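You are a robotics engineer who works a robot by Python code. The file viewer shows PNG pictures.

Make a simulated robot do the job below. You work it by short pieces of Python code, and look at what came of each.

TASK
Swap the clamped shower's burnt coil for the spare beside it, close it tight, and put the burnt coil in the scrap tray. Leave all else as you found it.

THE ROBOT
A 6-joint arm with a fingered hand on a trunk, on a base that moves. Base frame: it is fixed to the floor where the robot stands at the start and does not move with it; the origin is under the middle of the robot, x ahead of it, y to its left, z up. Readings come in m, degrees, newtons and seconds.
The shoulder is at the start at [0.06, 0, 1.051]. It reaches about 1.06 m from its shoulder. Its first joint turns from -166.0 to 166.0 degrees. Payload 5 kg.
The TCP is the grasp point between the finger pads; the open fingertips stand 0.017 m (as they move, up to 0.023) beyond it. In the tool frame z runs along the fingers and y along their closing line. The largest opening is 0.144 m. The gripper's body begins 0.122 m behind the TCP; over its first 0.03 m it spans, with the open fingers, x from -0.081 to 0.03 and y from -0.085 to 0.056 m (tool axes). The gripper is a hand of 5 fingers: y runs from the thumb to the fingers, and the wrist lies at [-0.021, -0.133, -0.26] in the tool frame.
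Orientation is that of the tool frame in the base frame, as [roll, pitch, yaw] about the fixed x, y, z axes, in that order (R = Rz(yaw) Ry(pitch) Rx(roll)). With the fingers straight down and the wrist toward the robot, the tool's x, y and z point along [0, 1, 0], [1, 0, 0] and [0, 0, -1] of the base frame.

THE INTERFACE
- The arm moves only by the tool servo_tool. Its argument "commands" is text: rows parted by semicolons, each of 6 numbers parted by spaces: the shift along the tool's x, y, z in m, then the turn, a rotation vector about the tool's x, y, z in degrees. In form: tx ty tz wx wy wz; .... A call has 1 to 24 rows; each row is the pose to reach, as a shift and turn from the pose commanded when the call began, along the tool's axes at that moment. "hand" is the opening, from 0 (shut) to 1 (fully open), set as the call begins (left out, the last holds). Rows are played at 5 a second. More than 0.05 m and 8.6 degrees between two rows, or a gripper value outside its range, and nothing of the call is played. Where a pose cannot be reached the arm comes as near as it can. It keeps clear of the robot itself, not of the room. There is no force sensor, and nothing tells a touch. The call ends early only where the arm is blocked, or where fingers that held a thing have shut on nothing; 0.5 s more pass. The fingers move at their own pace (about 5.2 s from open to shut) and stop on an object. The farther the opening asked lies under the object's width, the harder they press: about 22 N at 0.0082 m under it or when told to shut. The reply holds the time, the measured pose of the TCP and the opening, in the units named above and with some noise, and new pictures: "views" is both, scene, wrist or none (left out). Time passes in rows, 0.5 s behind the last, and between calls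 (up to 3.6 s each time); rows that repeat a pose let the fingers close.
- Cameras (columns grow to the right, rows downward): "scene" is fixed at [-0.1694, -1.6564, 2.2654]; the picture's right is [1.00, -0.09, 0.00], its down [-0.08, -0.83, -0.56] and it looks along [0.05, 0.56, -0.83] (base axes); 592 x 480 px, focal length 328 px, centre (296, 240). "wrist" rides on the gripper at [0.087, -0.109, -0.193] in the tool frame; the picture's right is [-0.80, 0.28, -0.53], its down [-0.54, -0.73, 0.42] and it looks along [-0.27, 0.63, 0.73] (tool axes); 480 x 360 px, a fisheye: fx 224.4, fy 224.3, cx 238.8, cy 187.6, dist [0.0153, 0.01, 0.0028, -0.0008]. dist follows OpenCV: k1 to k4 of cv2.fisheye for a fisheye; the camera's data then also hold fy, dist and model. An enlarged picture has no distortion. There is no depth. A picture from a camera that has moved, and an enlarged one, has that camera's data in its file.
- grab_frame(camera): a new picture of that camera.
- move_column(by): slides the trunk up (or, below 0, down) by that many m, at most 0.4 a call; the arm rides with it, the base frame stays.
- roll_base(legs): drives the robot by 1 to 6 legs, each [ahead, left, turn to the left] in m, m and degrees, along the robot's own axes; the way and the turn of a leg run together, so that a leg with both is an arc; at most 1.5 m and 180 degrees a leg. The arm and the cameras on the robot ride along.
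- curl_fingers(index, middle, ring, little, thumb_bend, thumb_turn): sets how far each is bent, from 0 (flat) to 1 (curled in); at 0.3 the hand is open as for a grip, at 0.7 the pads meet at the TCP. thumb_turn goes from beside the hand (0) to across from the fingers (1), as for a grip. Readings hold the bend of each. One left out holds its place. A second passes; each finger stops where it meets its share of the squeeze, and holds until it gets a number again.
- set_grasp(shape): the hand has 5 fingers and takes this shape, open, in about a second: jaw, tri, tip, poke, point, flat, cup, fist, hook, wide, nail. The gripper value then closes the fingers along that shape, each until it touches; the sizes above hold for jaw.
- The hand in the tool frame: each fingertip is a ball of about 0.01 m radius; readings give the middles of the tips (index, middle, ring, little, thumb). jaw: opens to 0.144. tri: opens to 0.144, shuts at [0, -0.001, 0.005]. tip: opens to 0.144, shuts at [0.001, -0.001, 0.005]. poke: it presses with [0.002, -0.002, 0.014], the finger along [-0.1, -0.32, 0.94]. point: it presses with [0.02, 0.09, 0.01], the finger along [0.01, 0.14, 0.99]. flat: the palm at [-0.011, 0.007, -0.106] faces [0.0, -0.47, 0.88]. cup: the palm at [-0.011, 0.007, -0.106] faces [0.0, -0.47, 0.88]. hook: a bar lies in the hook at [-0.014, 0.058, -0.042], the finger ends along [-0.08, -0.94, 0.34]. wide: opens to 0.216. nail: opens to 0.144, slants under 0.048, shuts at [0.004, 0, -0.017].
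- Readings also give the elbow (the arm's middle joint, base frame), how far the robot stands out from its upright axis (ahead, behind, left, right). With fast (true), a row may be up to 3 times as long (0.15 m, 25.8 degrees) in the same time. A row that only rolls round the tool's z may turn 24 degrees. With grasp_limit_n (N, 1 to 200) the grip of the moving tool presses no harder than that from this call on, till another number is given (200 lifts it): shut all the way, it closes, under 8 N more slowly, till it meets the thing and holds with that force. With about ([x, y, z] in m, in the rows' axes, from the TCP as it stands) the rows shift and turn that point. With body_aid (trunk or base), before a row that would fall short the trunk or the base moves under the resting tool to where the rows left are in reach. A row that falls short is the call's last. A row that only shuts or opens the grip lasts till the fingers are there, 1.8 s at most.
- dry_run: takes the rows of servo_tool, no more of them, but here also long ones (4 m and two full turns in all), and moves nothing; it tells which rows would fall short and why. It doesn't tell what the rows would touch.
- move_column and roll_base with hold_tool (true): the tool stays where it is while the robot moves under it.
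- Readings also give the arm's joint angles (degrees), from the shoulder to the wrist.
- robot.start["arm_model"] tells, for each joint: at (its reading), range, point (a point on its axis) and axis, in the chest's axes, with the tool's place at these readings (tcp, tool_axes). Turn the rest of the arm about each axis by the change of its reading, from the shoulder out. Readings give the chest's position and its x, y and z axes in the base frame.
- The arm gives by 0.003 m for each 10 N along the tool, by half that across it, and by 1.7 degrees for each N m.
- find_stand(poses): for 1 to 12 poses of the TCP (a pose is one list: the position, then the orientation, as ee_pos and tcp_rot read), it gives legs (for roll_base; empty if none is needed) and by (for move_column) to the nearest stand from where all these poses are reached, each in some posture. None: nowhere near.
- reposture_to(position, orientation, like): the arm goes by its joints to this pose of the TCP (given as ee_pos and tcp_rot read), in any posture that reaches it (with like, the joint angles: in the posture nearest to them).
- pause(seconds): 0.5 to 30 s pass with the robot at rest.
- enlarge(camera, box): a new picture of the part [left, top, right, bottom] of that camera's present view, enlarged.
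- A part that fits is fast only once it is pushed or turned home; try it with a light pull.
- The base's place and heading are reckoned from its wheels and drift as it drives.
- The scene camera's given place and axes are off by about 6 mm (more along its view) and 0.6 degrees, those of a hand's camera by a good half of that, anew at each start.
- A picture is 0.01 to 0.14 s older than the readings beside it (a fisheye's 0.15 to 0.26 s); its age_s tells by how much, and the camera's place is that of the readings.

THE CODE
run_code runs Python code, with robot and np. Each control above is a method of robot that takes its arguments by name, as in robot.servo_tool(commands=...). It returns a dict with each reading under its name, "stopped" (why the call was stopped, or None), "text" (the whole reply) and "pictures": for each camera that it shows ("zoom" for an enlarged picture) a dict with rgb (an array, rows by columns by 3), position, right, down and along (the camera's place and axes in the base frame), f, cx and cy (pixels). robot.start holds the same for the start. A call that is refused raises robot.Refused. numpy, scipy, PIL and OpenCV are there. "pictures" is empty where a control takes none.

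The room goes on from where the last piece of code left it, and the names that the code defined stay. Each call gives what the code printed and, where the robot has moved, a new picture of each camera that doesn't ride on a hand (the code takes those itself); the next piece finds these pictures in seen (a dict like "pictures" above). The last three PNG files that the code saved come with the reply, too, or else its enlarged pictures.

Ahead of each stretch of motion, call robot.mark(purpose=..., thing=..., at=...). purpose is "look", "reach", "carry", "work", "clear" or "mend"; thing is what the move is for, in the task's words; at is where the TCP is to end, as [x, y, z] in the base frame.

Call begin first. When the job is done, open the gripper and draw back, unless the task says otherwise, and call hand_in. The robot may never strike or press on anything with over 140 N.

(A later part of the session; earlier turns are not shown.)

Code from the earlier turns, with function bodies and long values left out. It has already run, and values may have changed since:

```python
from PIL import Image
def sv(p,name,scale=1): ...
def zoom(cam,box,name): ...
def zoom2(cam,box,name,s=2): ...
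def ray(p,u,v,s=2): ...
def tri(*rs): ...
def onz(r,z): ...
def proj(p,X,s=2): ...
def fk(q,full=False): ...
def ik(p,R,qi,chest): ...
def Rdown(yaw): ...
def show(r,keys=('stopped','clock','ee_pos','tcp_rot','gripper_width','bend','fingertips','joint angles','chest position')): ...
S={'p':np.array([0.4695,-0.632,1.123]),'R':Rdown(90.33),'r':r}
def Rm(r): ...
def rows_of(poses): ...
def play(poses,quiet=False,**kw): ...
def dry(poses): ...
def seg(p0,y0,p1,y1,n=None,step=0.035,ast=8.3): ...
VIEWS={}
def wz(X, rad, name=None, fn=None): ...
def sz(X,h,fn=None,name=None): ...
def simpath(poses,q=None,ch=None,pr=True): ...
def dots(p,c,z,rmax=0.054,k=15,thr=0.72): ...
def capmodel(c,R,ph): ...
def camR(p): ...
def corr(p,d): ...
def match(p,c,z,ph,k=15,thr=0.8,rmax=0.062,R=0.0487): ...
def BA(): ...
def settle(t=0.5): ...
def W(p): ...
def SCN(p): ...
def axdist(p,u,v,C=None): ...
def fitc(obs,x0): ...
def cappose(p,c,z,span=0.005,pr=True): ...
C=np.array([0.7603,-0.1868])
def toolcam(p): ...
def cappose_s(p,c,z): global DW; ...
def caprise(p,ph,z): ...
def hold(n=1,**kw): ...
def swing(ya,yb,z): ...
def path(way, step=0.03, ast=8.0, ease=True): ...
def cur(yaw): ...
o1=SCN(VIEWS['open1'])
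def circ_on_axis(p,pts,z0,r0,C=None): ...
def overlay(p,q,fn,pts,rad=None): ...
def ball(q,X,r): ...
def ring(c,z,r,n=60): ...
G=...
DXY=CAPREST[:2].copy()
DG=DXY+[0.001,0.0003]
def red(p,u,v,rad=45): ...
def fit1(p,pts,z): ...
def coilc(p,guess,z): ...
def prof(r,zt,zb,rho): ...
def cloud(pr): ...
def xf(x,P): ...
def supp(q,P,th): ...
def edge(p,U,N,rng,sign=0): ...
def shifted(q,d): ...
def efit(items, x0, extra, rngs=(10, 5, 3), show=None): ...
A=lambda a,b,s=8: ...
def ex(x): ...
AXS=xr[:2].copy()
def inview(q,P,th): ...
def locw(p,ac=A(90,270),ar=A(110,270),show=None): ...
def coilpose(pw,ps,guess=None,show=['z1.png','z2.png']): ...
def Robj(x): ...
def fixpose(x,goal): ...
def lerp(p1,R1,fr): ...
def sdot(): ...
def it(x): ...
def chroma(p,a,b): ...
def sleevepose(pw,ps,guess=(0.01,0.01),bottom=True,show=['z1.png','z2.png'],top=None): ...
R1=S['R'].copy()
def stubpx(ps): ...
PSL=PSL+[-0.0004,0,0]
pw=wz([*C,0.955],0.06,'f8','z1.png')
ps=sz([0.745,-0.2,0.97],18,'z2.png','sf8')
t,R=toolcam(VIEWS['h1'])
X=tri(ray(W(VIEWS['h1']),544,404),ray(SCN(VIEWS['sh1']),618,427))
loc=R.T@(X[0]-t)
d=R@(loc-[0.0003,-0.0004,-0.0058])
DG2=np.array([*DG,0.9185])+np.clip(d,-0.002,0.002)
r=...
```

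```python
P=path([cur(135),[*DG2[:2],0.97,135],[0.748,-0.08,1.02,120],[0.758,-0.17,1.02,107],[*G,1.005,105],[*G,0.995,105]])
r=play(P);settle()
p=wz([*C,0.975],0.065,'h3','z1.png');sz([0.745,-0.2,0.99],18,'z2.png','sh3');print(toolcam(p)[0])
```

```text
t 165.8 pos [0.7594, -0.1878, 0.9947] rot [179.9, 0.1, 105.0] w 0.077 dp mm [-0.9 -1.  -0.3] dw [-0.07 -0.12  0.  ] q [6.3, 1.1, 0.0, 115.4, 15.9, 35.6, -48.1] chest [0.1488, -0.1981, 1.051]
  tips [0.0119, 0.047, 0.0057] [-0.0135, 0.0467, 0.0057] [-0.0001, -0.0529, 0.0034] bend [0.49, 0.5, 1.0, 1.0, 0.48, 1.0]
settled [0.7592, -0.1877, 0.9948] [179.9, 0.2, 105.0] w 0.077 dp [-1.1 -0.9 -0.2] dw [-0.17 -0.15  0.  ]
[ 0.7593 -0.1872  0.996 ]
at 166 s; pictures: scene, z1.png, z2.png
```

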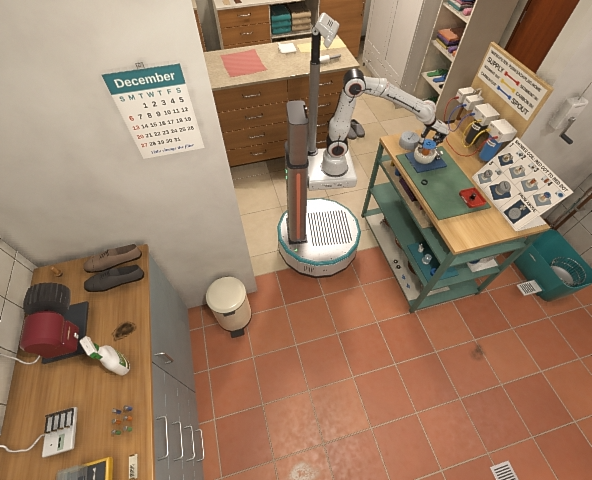

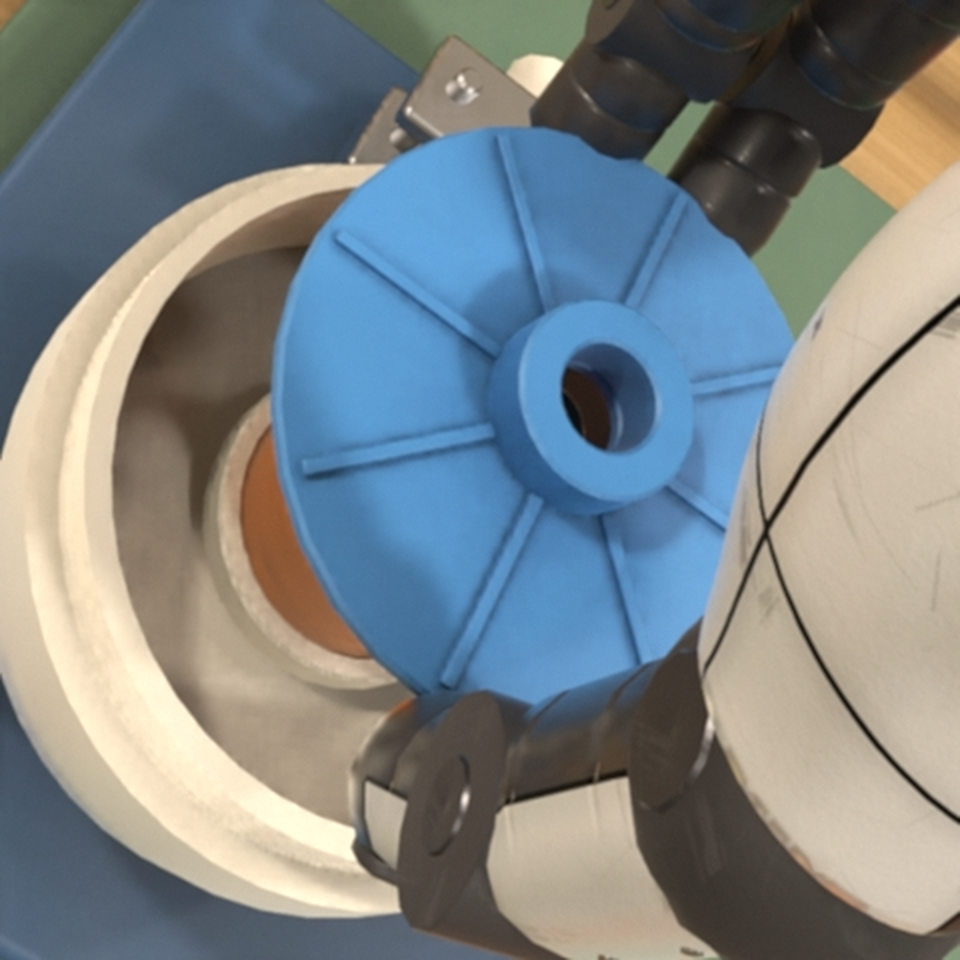

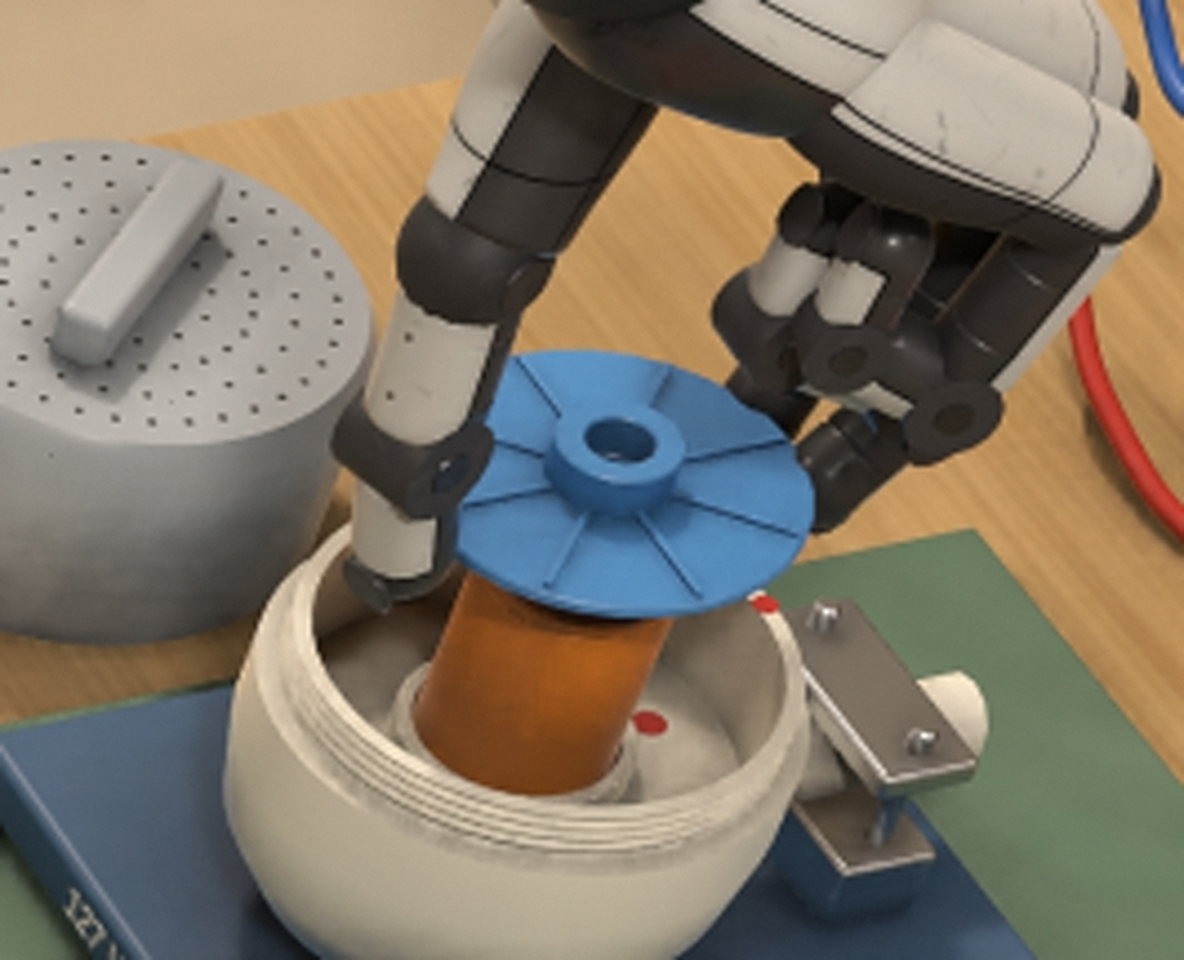

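```python
def blue(p):
    q=dict(p);im=p['rgb'].astype(float);c=np.clip(im[...,2]-im[...,0],0,90).astype(np.uint8)*2;q['rgb']=np.dstack([c]*3);return q
qd,sh,_=locw(VIEWS['d1'],ac=A(0,0),ar=A(85,255));bw=blue(VIEWS['d1']);bs=blue(VIEWS['open1']);print(sh)
def it(x):
    B=cloud(prof(x[3],x[2],x[4],0.0008))+[x[0],x[1],0]
    return [(bw,qd,B,A(100,365),-1),(bs,o1,B,A(0,360),-1)]
xd,e=efit(it,np.r_[AXS,0.9745,0.0435,0.9715],lambda x:np.zeros(1));print(xd,e,(xd[:2]-AXS)*1e3)
DB=cloud(prof(xd[3],xd[2]-0.9835,xd[4]-0.9835,0.0008))
def discpose(pw,ps,top=None,show=['z1.png','z2.png'],hole=True):
    q,sh,e0=locw(pw,ac=A(0,0),ar=A(105,262,5));qs=SCN(ps);t,R=toolcam(pw);cw=blue(pw);cs=blue(ps)
    g=t+sh+R@S['hubloc'] if top is None else tri(ray(q,*top[0]),ray(qs,*top[1]))[0]
    def it(x):
        y=np.r_[x[:5],0];B=xf(y,DB);H=xf(y,ring((0,0),0,x[5],120))
        return [(cw,q,B,np.r_[A(128,275,5),A(322,335,4)],-1),(cs,qs,B,np.r_[A(255,300,5),A(355,480,5)],-1)]+([(pw,q,H,A(0,360,12),1),(ps,qs,H,A(0,360,12),1)] if hole else [])
    x,e=efit(it,np.r_[g,0.01,0.01,0.0077],lambda x:np.r_[x[3:5]*0.01,(x[5]-0.0077)/0.0003],rngs=(12,7,3),show=show);rh=x[5];x=np.r_[x[:5],0];S['hubloc']=R.T@(x[:3]-t-sh)
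    tip=xf(x,np.array([[0,0,-0.0115]]))[0]
    print('cam shift',(sh*1e3).round(1),round(e0,2),'| top off mm',((x[:3]-[*AXS,0.9835])*1e3).round(2),'tilt',x[3:5].round(2),'bottom off',((tip[:2]-AXS)*1e3).round(2),'rhole',rh.round(4),'res',round(e,2))
    return x
xk=discpose(VIEWS['h3'],VIEWS['sh3'],top=((608,397),(619,440)))
```

```text
[ 0.0009 -0.0002 -0.0007]
[ 0.7592 -0.1875  0.974   0.0437  0.9717] 0.5607144755787181 [ 0.0713 -0.0043]
cam shift [-1.1 -0.6 -0.4] 0.07 | top off mm [-2.4   0.55 19.54] tilt [-0.52 -1.83] bottom off [-2.03  0.45] rhole 0.0075 res 0.51
at 166 s; pictures: z1.png, z2.png
```

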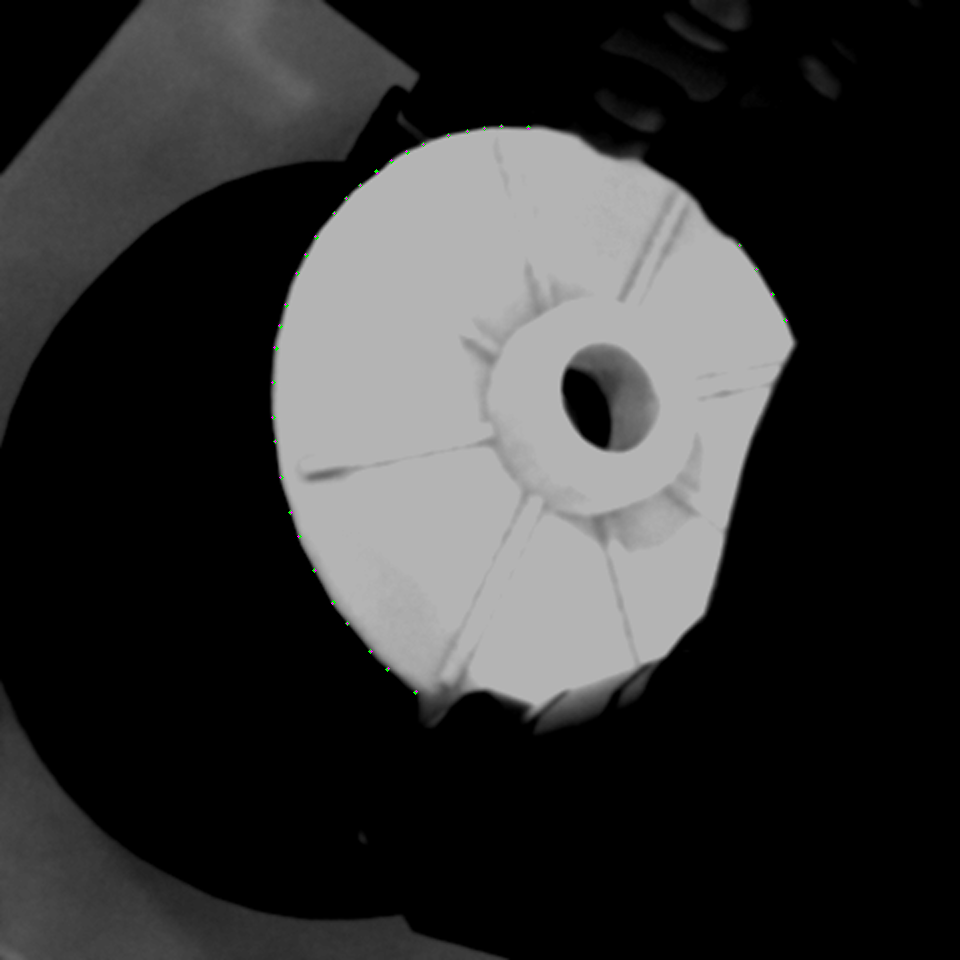

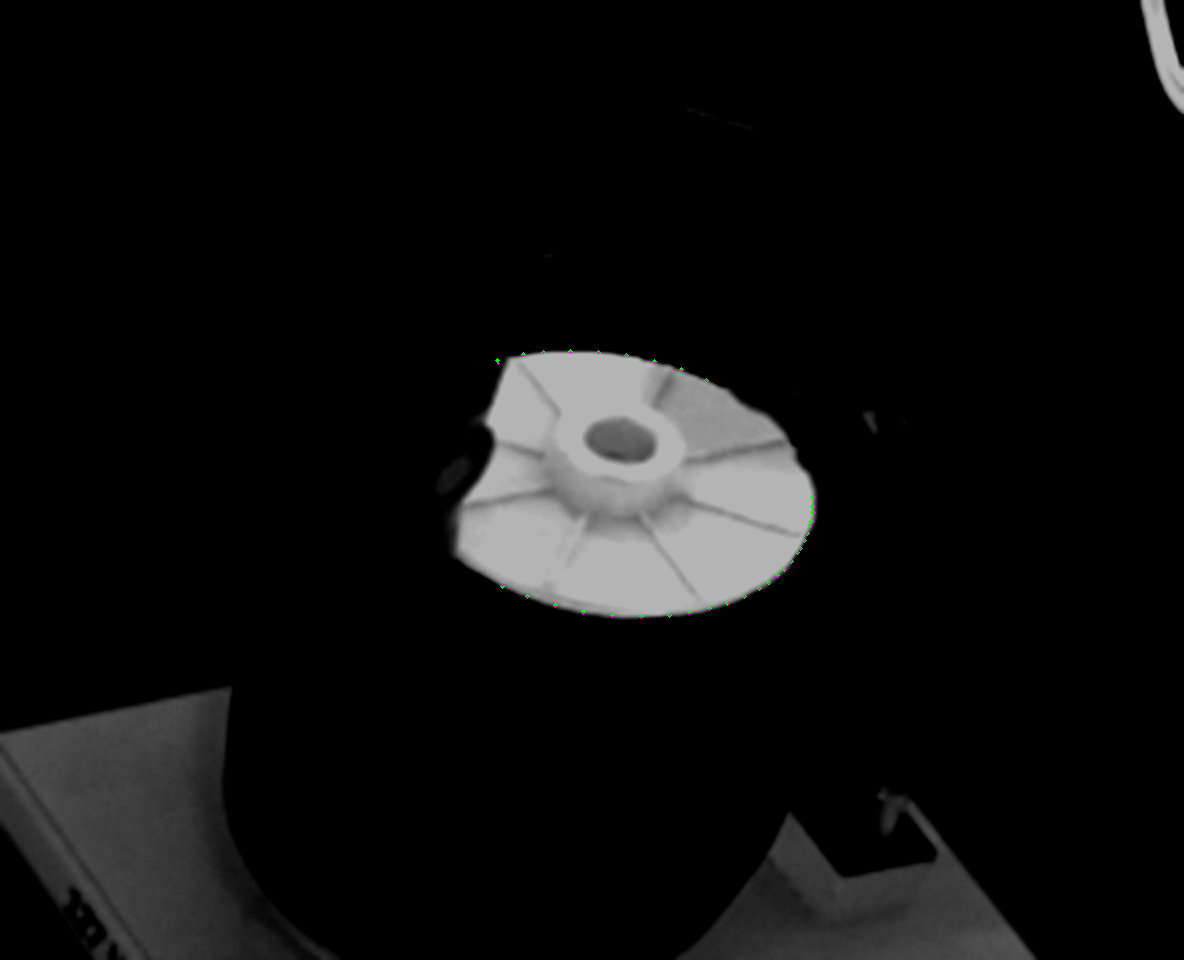

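```python
p1,R1=fixpose(xk,[*AXS,0.9835+0.014,0,0,0])
r=play(lerp(p1,R1,(0.5,0.85,1)));settle()
pw=wz([*C,0.975],0.065,'h4','z1.png');ps=sz([0.745,-0.2,0.99],18,'z2.png','sh4');xk=discpose(pw,ps,show=None)
```

```text
t 167.4 pos [0.7628, -0.1888, 0.9893] rot [-178.4, -0.6, 105.1] w 0.077 dp mm [ 0.4 -1.5 -0.1] dw [-0.35 -0.12  0.11] q [6.5, 2.9, 0.0, 113.6, 14.5, 37.6, -47.6] chest [0.1488, -0.1981, 1.051]
  tips [0.0119, 0.047, 0.0057] [-0.0135, 0.0467, 0.0057] [-0.0001, -0.0529, 0.0034] bend [0.49, 0.5, 1.0, 1.0, 0.48, 1.0]
settled [0.7628, -0.1888, 0.9893] [-178.5, -0.6, 105.1] w 0.077 dp [ 0.4 -1.5 -0.1] dw [-0.33 -0.22  0.11]
cam shift [ 0.9 -0.4  0.2] 0.1 | top off mm [ 0.23 -0.05 13.89] tilt [-0.1   0.07] bottom off [ 0.22 -0.07] rhole 0.0075 res 0.53
at 168 s; pictures: scene, z1.png, z2.png
```

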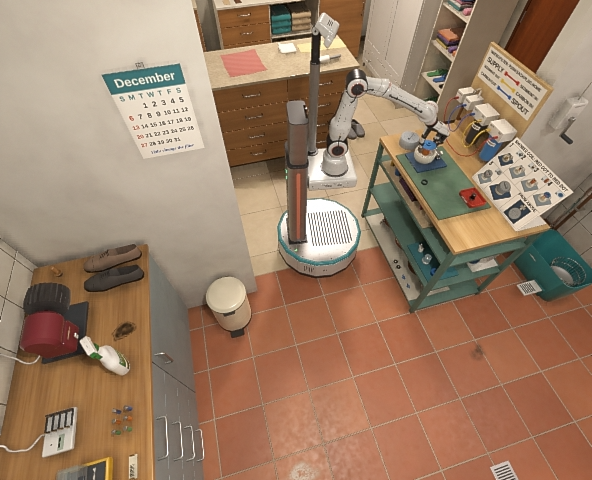

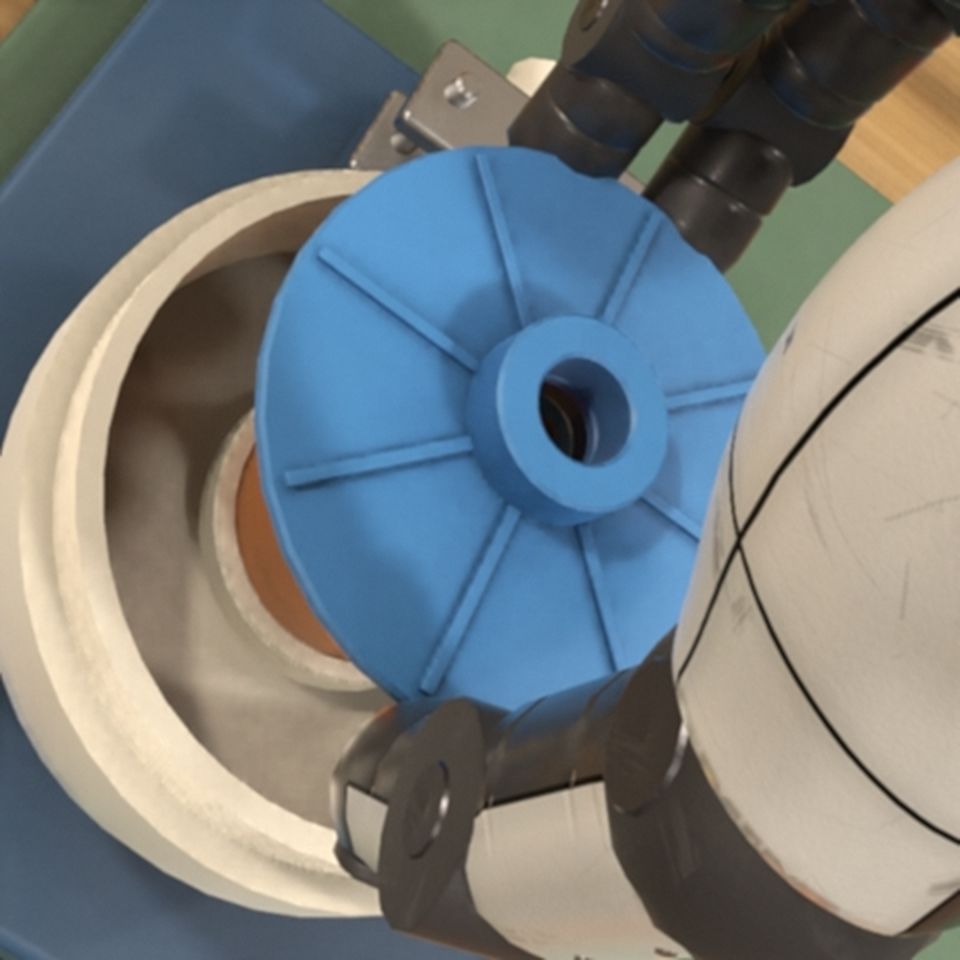

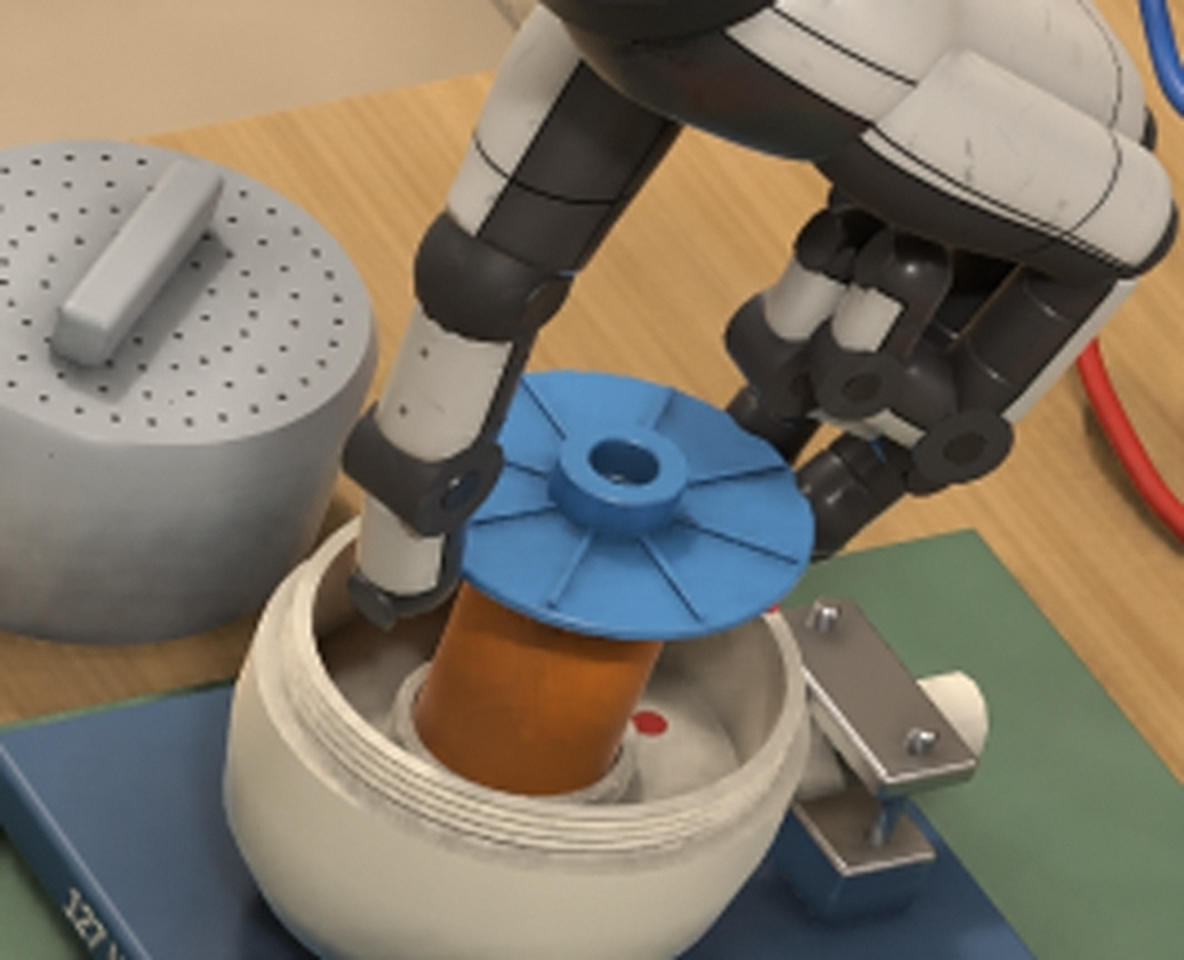

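```python
p1=S['p']-[0.0002,0,0];R1=S['R'].copy()
robot.mark(purpose='work',thing='blue disc',at=list(p1-[0,0,0.014]))
r=play([(p1-[0,0,d],R1) for d in (0.0015,0.003,0.005)])
pw=wz([*C,0.975],0.065,'h5','z1.png');ps=sz([0.745,-0.2,0.99],18,'z2.png','sh5');xk=discpose(pw,ps,show=None)
if xk[2]-0.9835<0.0105:
    r=play([(p1-[0,0,d],R1) for d in (0.008,0.011,0.0135,0.015,0.0162)]);settle()
    pw=wz([*C,0.975],0.065,'h6','z1.png');ps=sz([0.745,-0.2,0.99],18,'z2.png','sh6');xk=discpose(pw,ps,show=None,hole=False)
```

```text
t 168.8 pos [0.761, -0.1882, 0.9831] rot [-178.3, -0.9, 105.0] w 0.0764 dp mm [-1.2 -0.9 -1.3] dw [-0.09  0.05  0.02] q [6.5, 3.2, 0.0, 114.2, 15.3, 36.9, -48.0] chest [0.1488, -0.1982, 1.051]
  tips [0.0119, 0.047, 0.0057] [-0.0135, 0.0467, 0.0057] [-0.0001, -0.0529, 0.0034] bend [0.49, 0.5, 1.0, 1.0, 0.49, 1.0]
cam shift [0.2 0.5 2.1] 0.06 | top off mm [ 0.28 -0.12  9.54] tilt [ 1.52 -0.77] bottom off [0.43 0.19] rhole 0.0075 res 0.77
t 170.3 pos [0.7614, -0.1876, 0.9733] rot [-178.4, -0.9, 105.0] w 0.0643 dp mm [-0.8 -0.3  0.1] dw [-0.06 -0.05  0.01] q [6.3, 3.8, 0.0, 115.0, 16.6, 35.2, -48.5] chest [0.1487, -0.1981, 1.051]
  tips [0.0133, 0.0405, 0.0048] [-0.013, 0.0357, 0.0036] [-0.0009, -0.0449, 0.0043] bend [0.53, 0.56, 1.0, 1.0, 0.5, 1.0]
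settled [0.7614, -0.1877, 0.9733] [-178.3, -0.6, 105.0] w 0.0607 dp [-0.8 -0.4  0.1] dw [-0.38 -0.03  0.01]
cam shift [-1.2  0.  -2.1] 0.04 | top off mm [0.79 4.12 4.16] tilt [-7.1   3.93] bottom off [0.01 2.7 ] rhole 0.0077 res 0.0
at 171 s; pictures: scene, z1.png, z2.png
```

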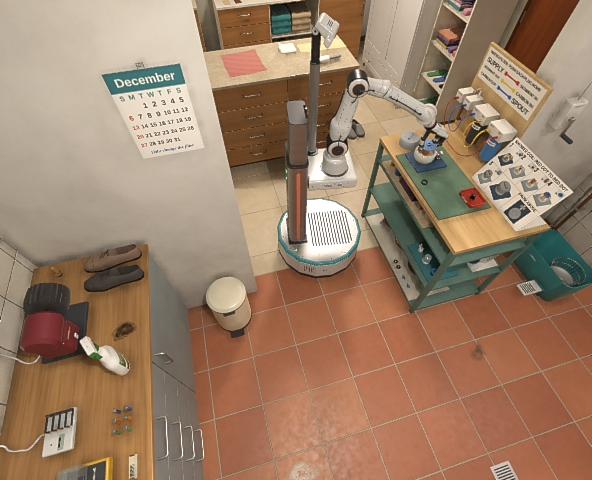

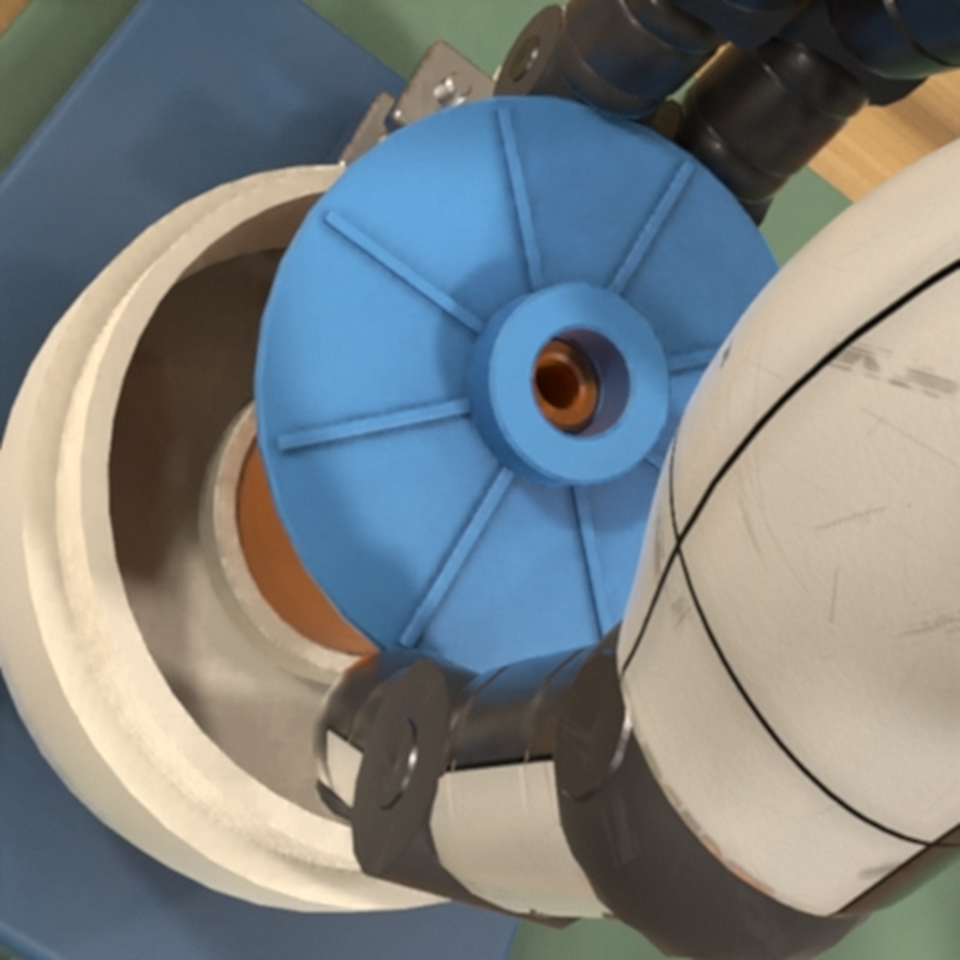

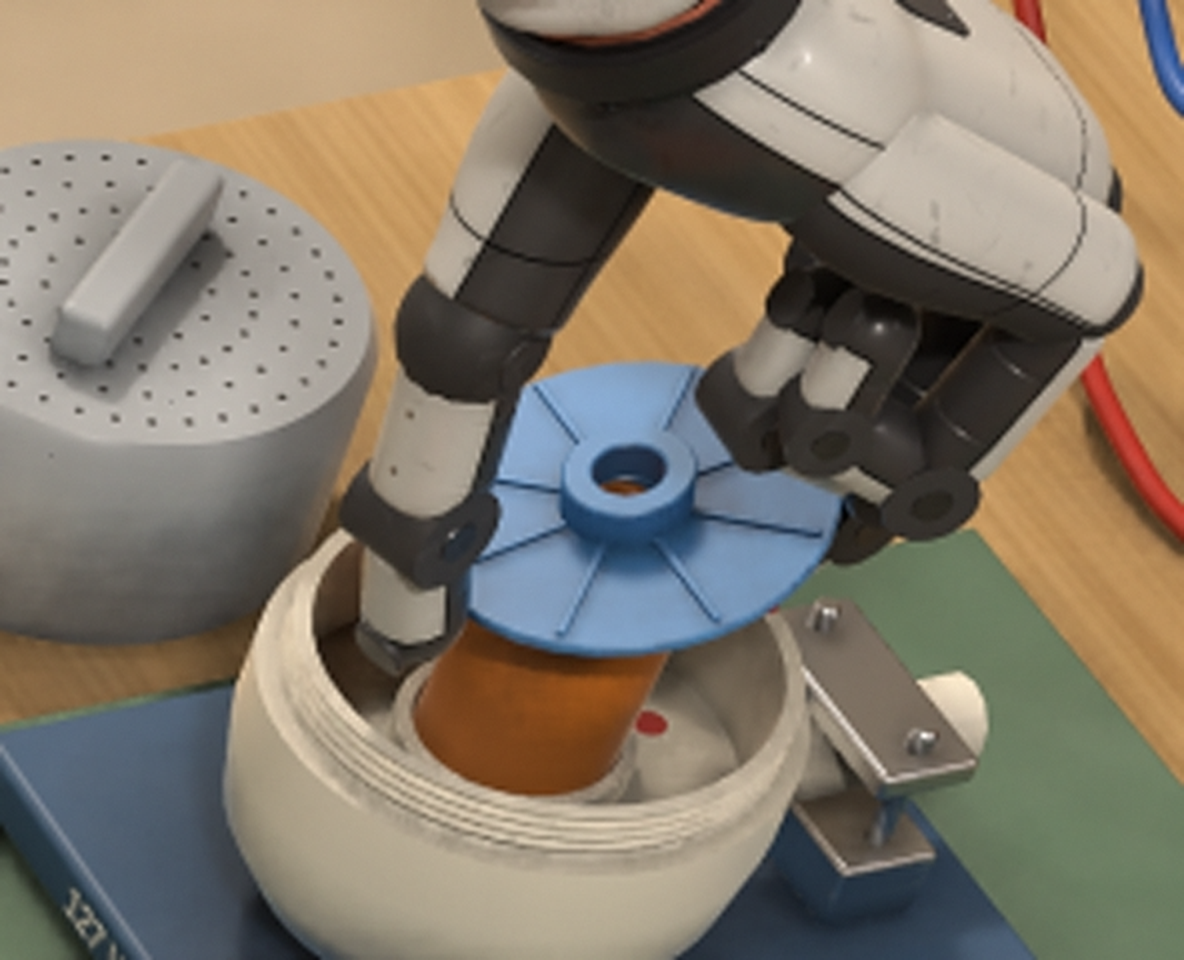

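```python
a=Image.fromarray(VIEWS['h5']['rgb']);b=Image.fromarray(VIEWS['sh5']['rgb']);im=Image.new('RGB',(480+592,480));im.paste(a,(0,0));im.paste(b,(480,0));im.resize((1608,720),Image.LANCZOS).save('z3.png')
pw=wz([C[0]+0.003,C[1],0.985],0.035,'h7','z1.png');ps=sz([0.748,-0.2,0.975],12,'z2.png','sh7')
q,sh,_=locw(VIEWS['h6'],ac=A(0,0),ar=A(105,262,5));qs=SCN(VIEWS['sh6'])
print('hub top',tri(ray(q,581,382),ray(qs,629,469))[0]-[*AXS,0.9835],'stub',onz(ray(q,559,383),0.983)-[*AXS,0.983])
E=np.array([tri(ray(q,*a),ray(qs,*b))[0] for a,b in (((503,112),(697,368)),((328,215),(533,388)))]);print(E-[*AXS,0.975])
print(S['r']['fingertips'])
```

```text
hub top [0.003  0.0021 0.0104] stub [0.0074 0.0016 0.    ]
[[ 0.0297  0.0351  0.0172]
 [-0.001   0.0432  0.0087]]
[[0.0133, 0.0418, 0.0057], [-0.0131, 0.0336, 0.0035], [-0.0351, -0.0062, -0.093], [-0.0532, -0.0069, -0.1014], [-0.0009, -0.0449, 0.0043]]
at 171 s; pictures: z3.png, z1.png, z2.png
```

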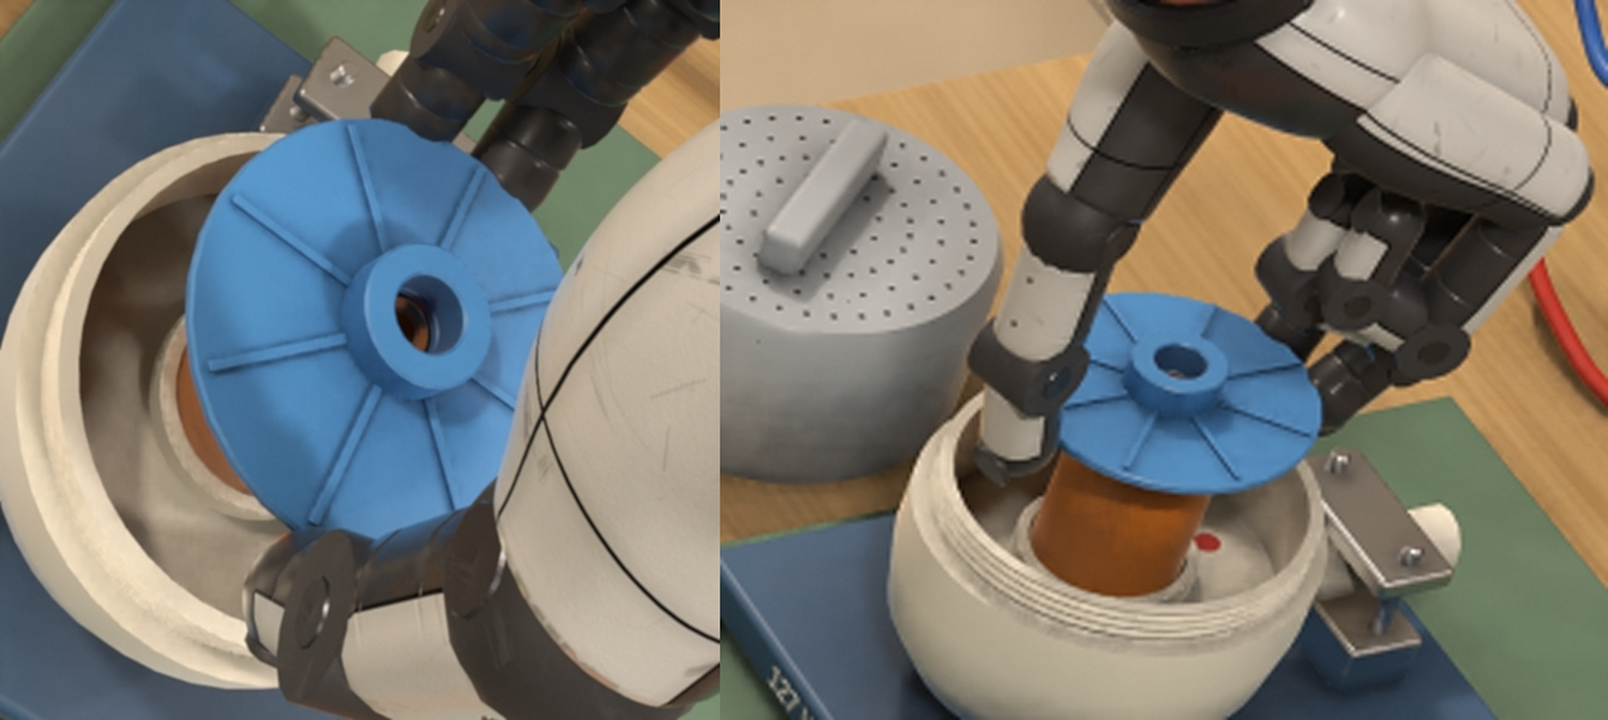

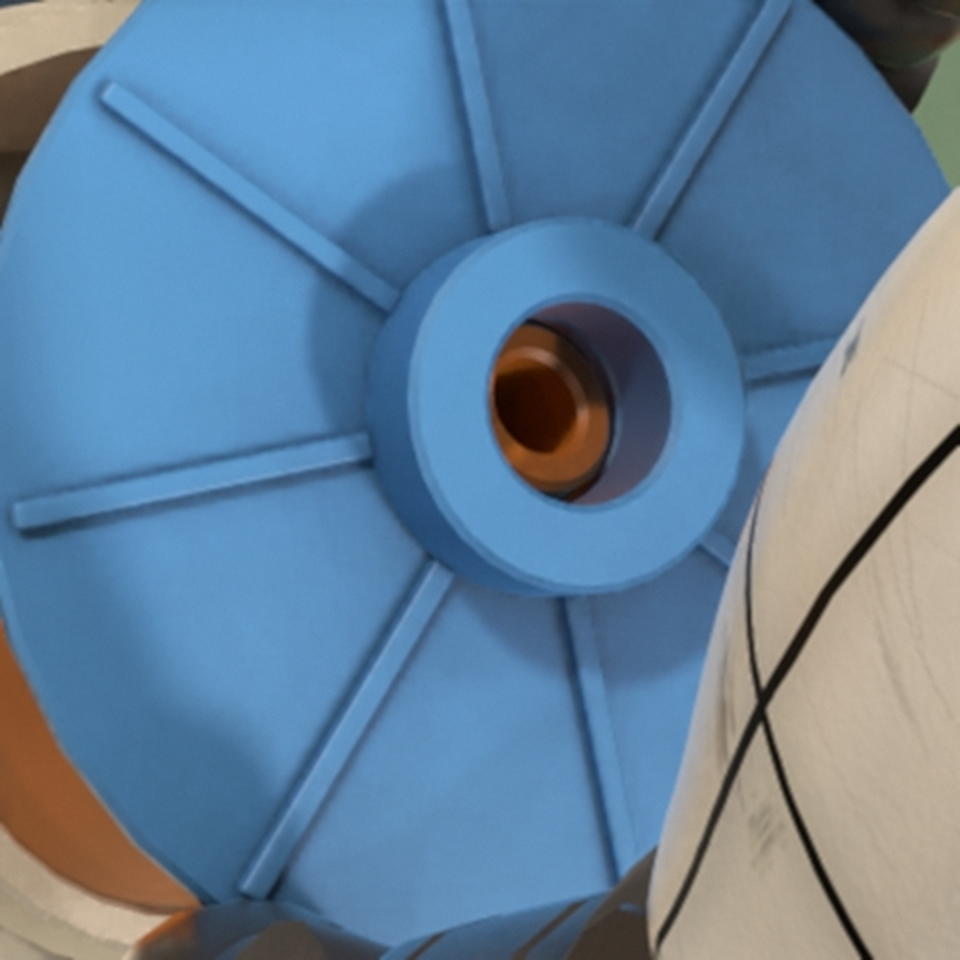

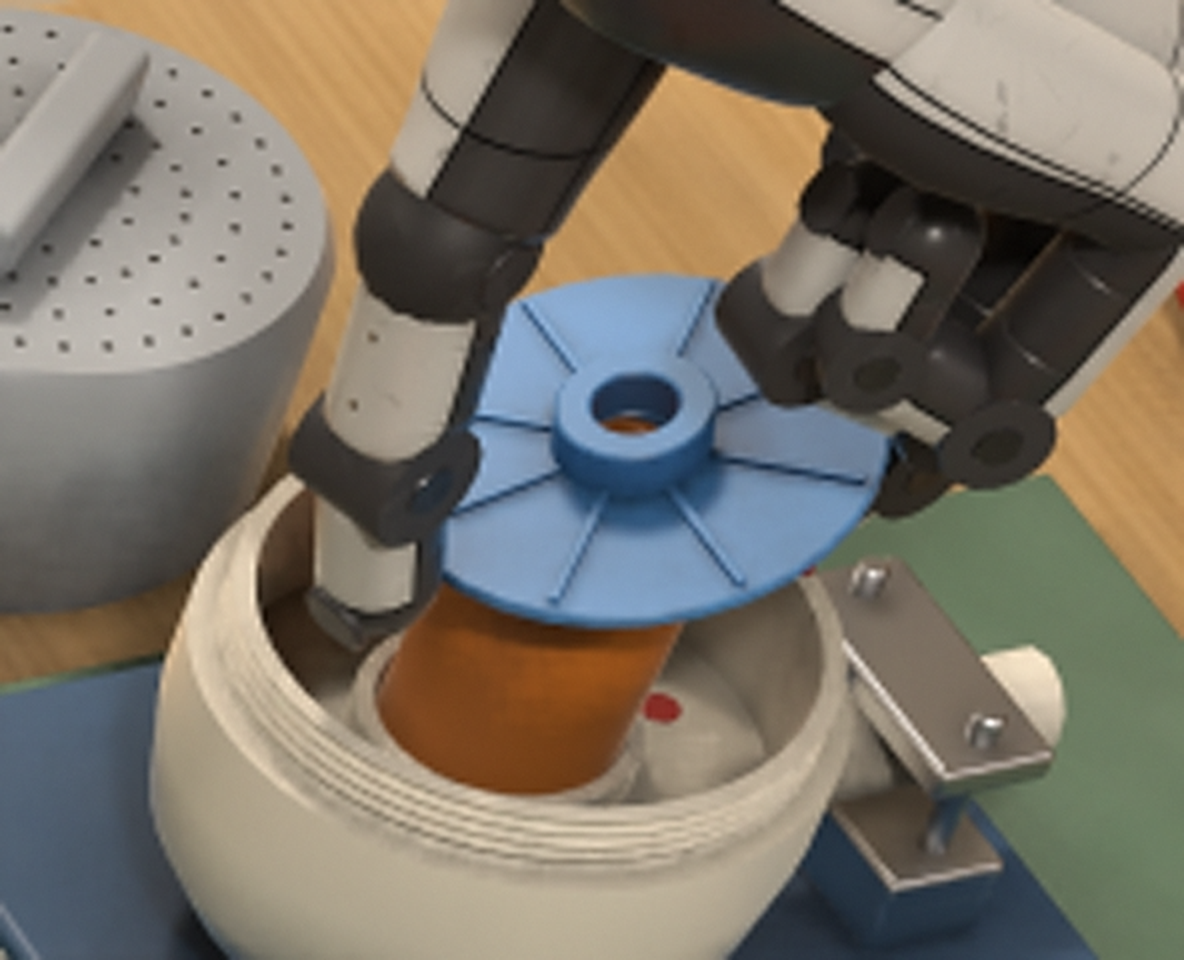

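```python
robot.mark(purpose='mend',thing='blue disc',at=list(S['p']))
r=robot.curl_fingers(index=0.47,middle=0.47);S['r']=r;show(r)
pw=wz([*C,0.975],0.065,'h8','z1.png');ps=sz([0.745,-0.2,0.99],18,'z2.png','sh8')
```

```text
stopped None
clock 172.0
ee_pos [0.7615, -0.1877, 0.9731]
tcp_rot [-178.3, -0.6, 105.0]
gripper_width 0.0815
bend [0.47, 0.48, 1.0, 1.0, 0.51, 1.0]
fingertips [[0.0129, 0.0512, 0.0071], [-0.0164, 0.0498, 0.0046], [-0.0351, -0.0062, -0.093], [-0.0505, -0.0074, -0.0999], [-0.0009, -0.0449, 0.0043]]
joint angles [6.3, 3.8, 0.0, 115.0, 16.7, 35.1, -48.6]
chest position [0.1488, -0.1981, 1.051]
at 173 s; pictures: scene, z1.png, z2.png
```

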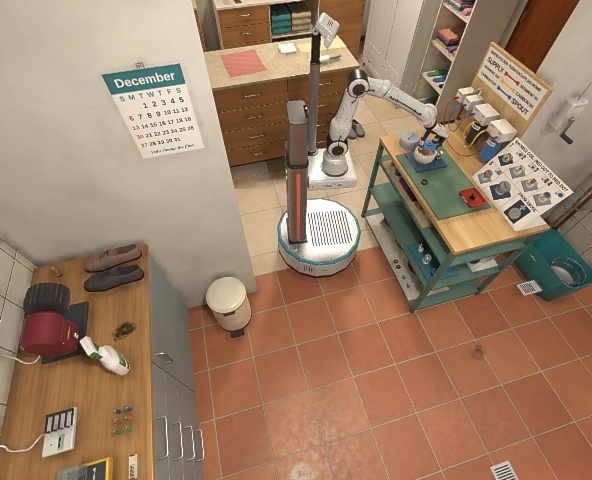

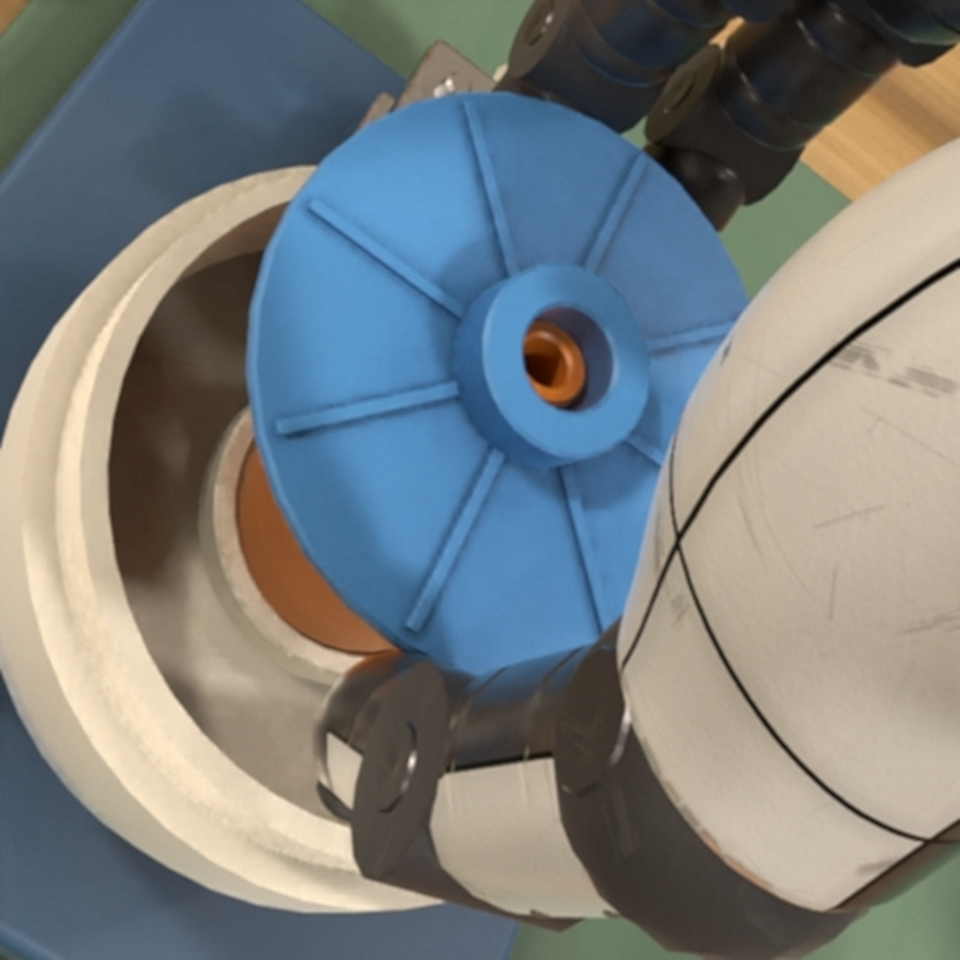

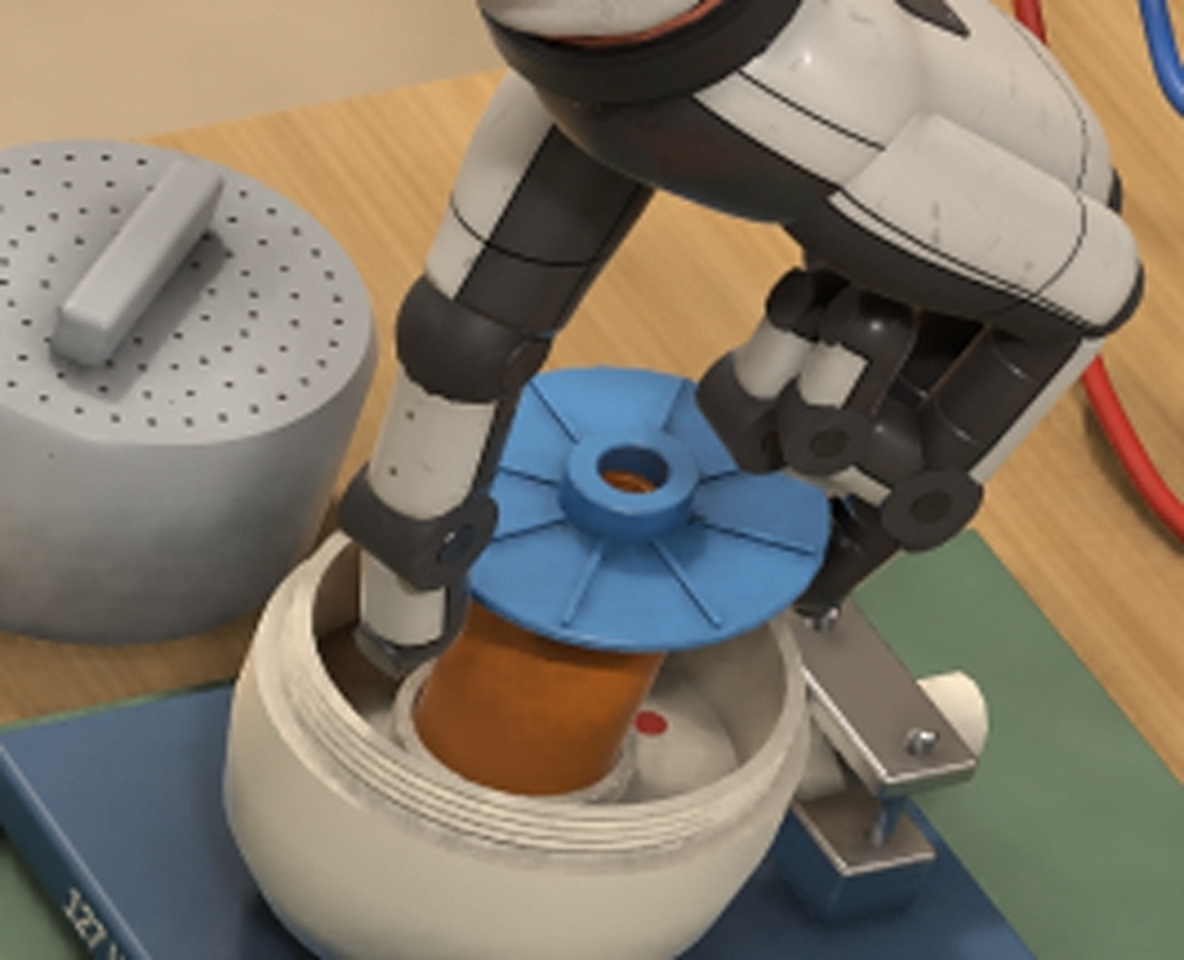

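```python
r=robot.curl_fingers(index=0.41,middle=0.41,thumb_bend=0.44);S['r']=r;show(r)
settle(0.5)
pw=wz([*C,0.975],0.065,'h9','z1.png');ps=sz([0.745,-0.2,0.99],18,'z2.png','sh9')
```

```text
stopped None
clock 174.2
ee_pos [0.7615, -0.1877, 0.9732]
tcp_rot [-178.3, -0.6, 105.0]
gripper_width 0.1045
bend [0.41, 0.41, 1.0, 1.0, 0.44, 1.0]
fingertips [[0.0083, 0.0621, 0.0062], [-0.0164, 0.062, 0.0057], [-0.0351, -0.0062, -0.093], [-0.0505, -0.0074, -0.0999], [-0.0032, -0.0567, 0.0039]]
joint angles [6.3, 3.8, 0.0, 115.0, 16.7, 35.1, -48.5]
chest position [0.1488, -0.1981, 1.051]
settled [0.7615, -0.1877, 0.9732] [-178.3, -0.6, 105.0] w 0.1048 dp [-0.7 -0.4  0. ] dw [-0.38 -0.03  0.01]
at 175 s; pictures: scene, z1.png, z2.png
```

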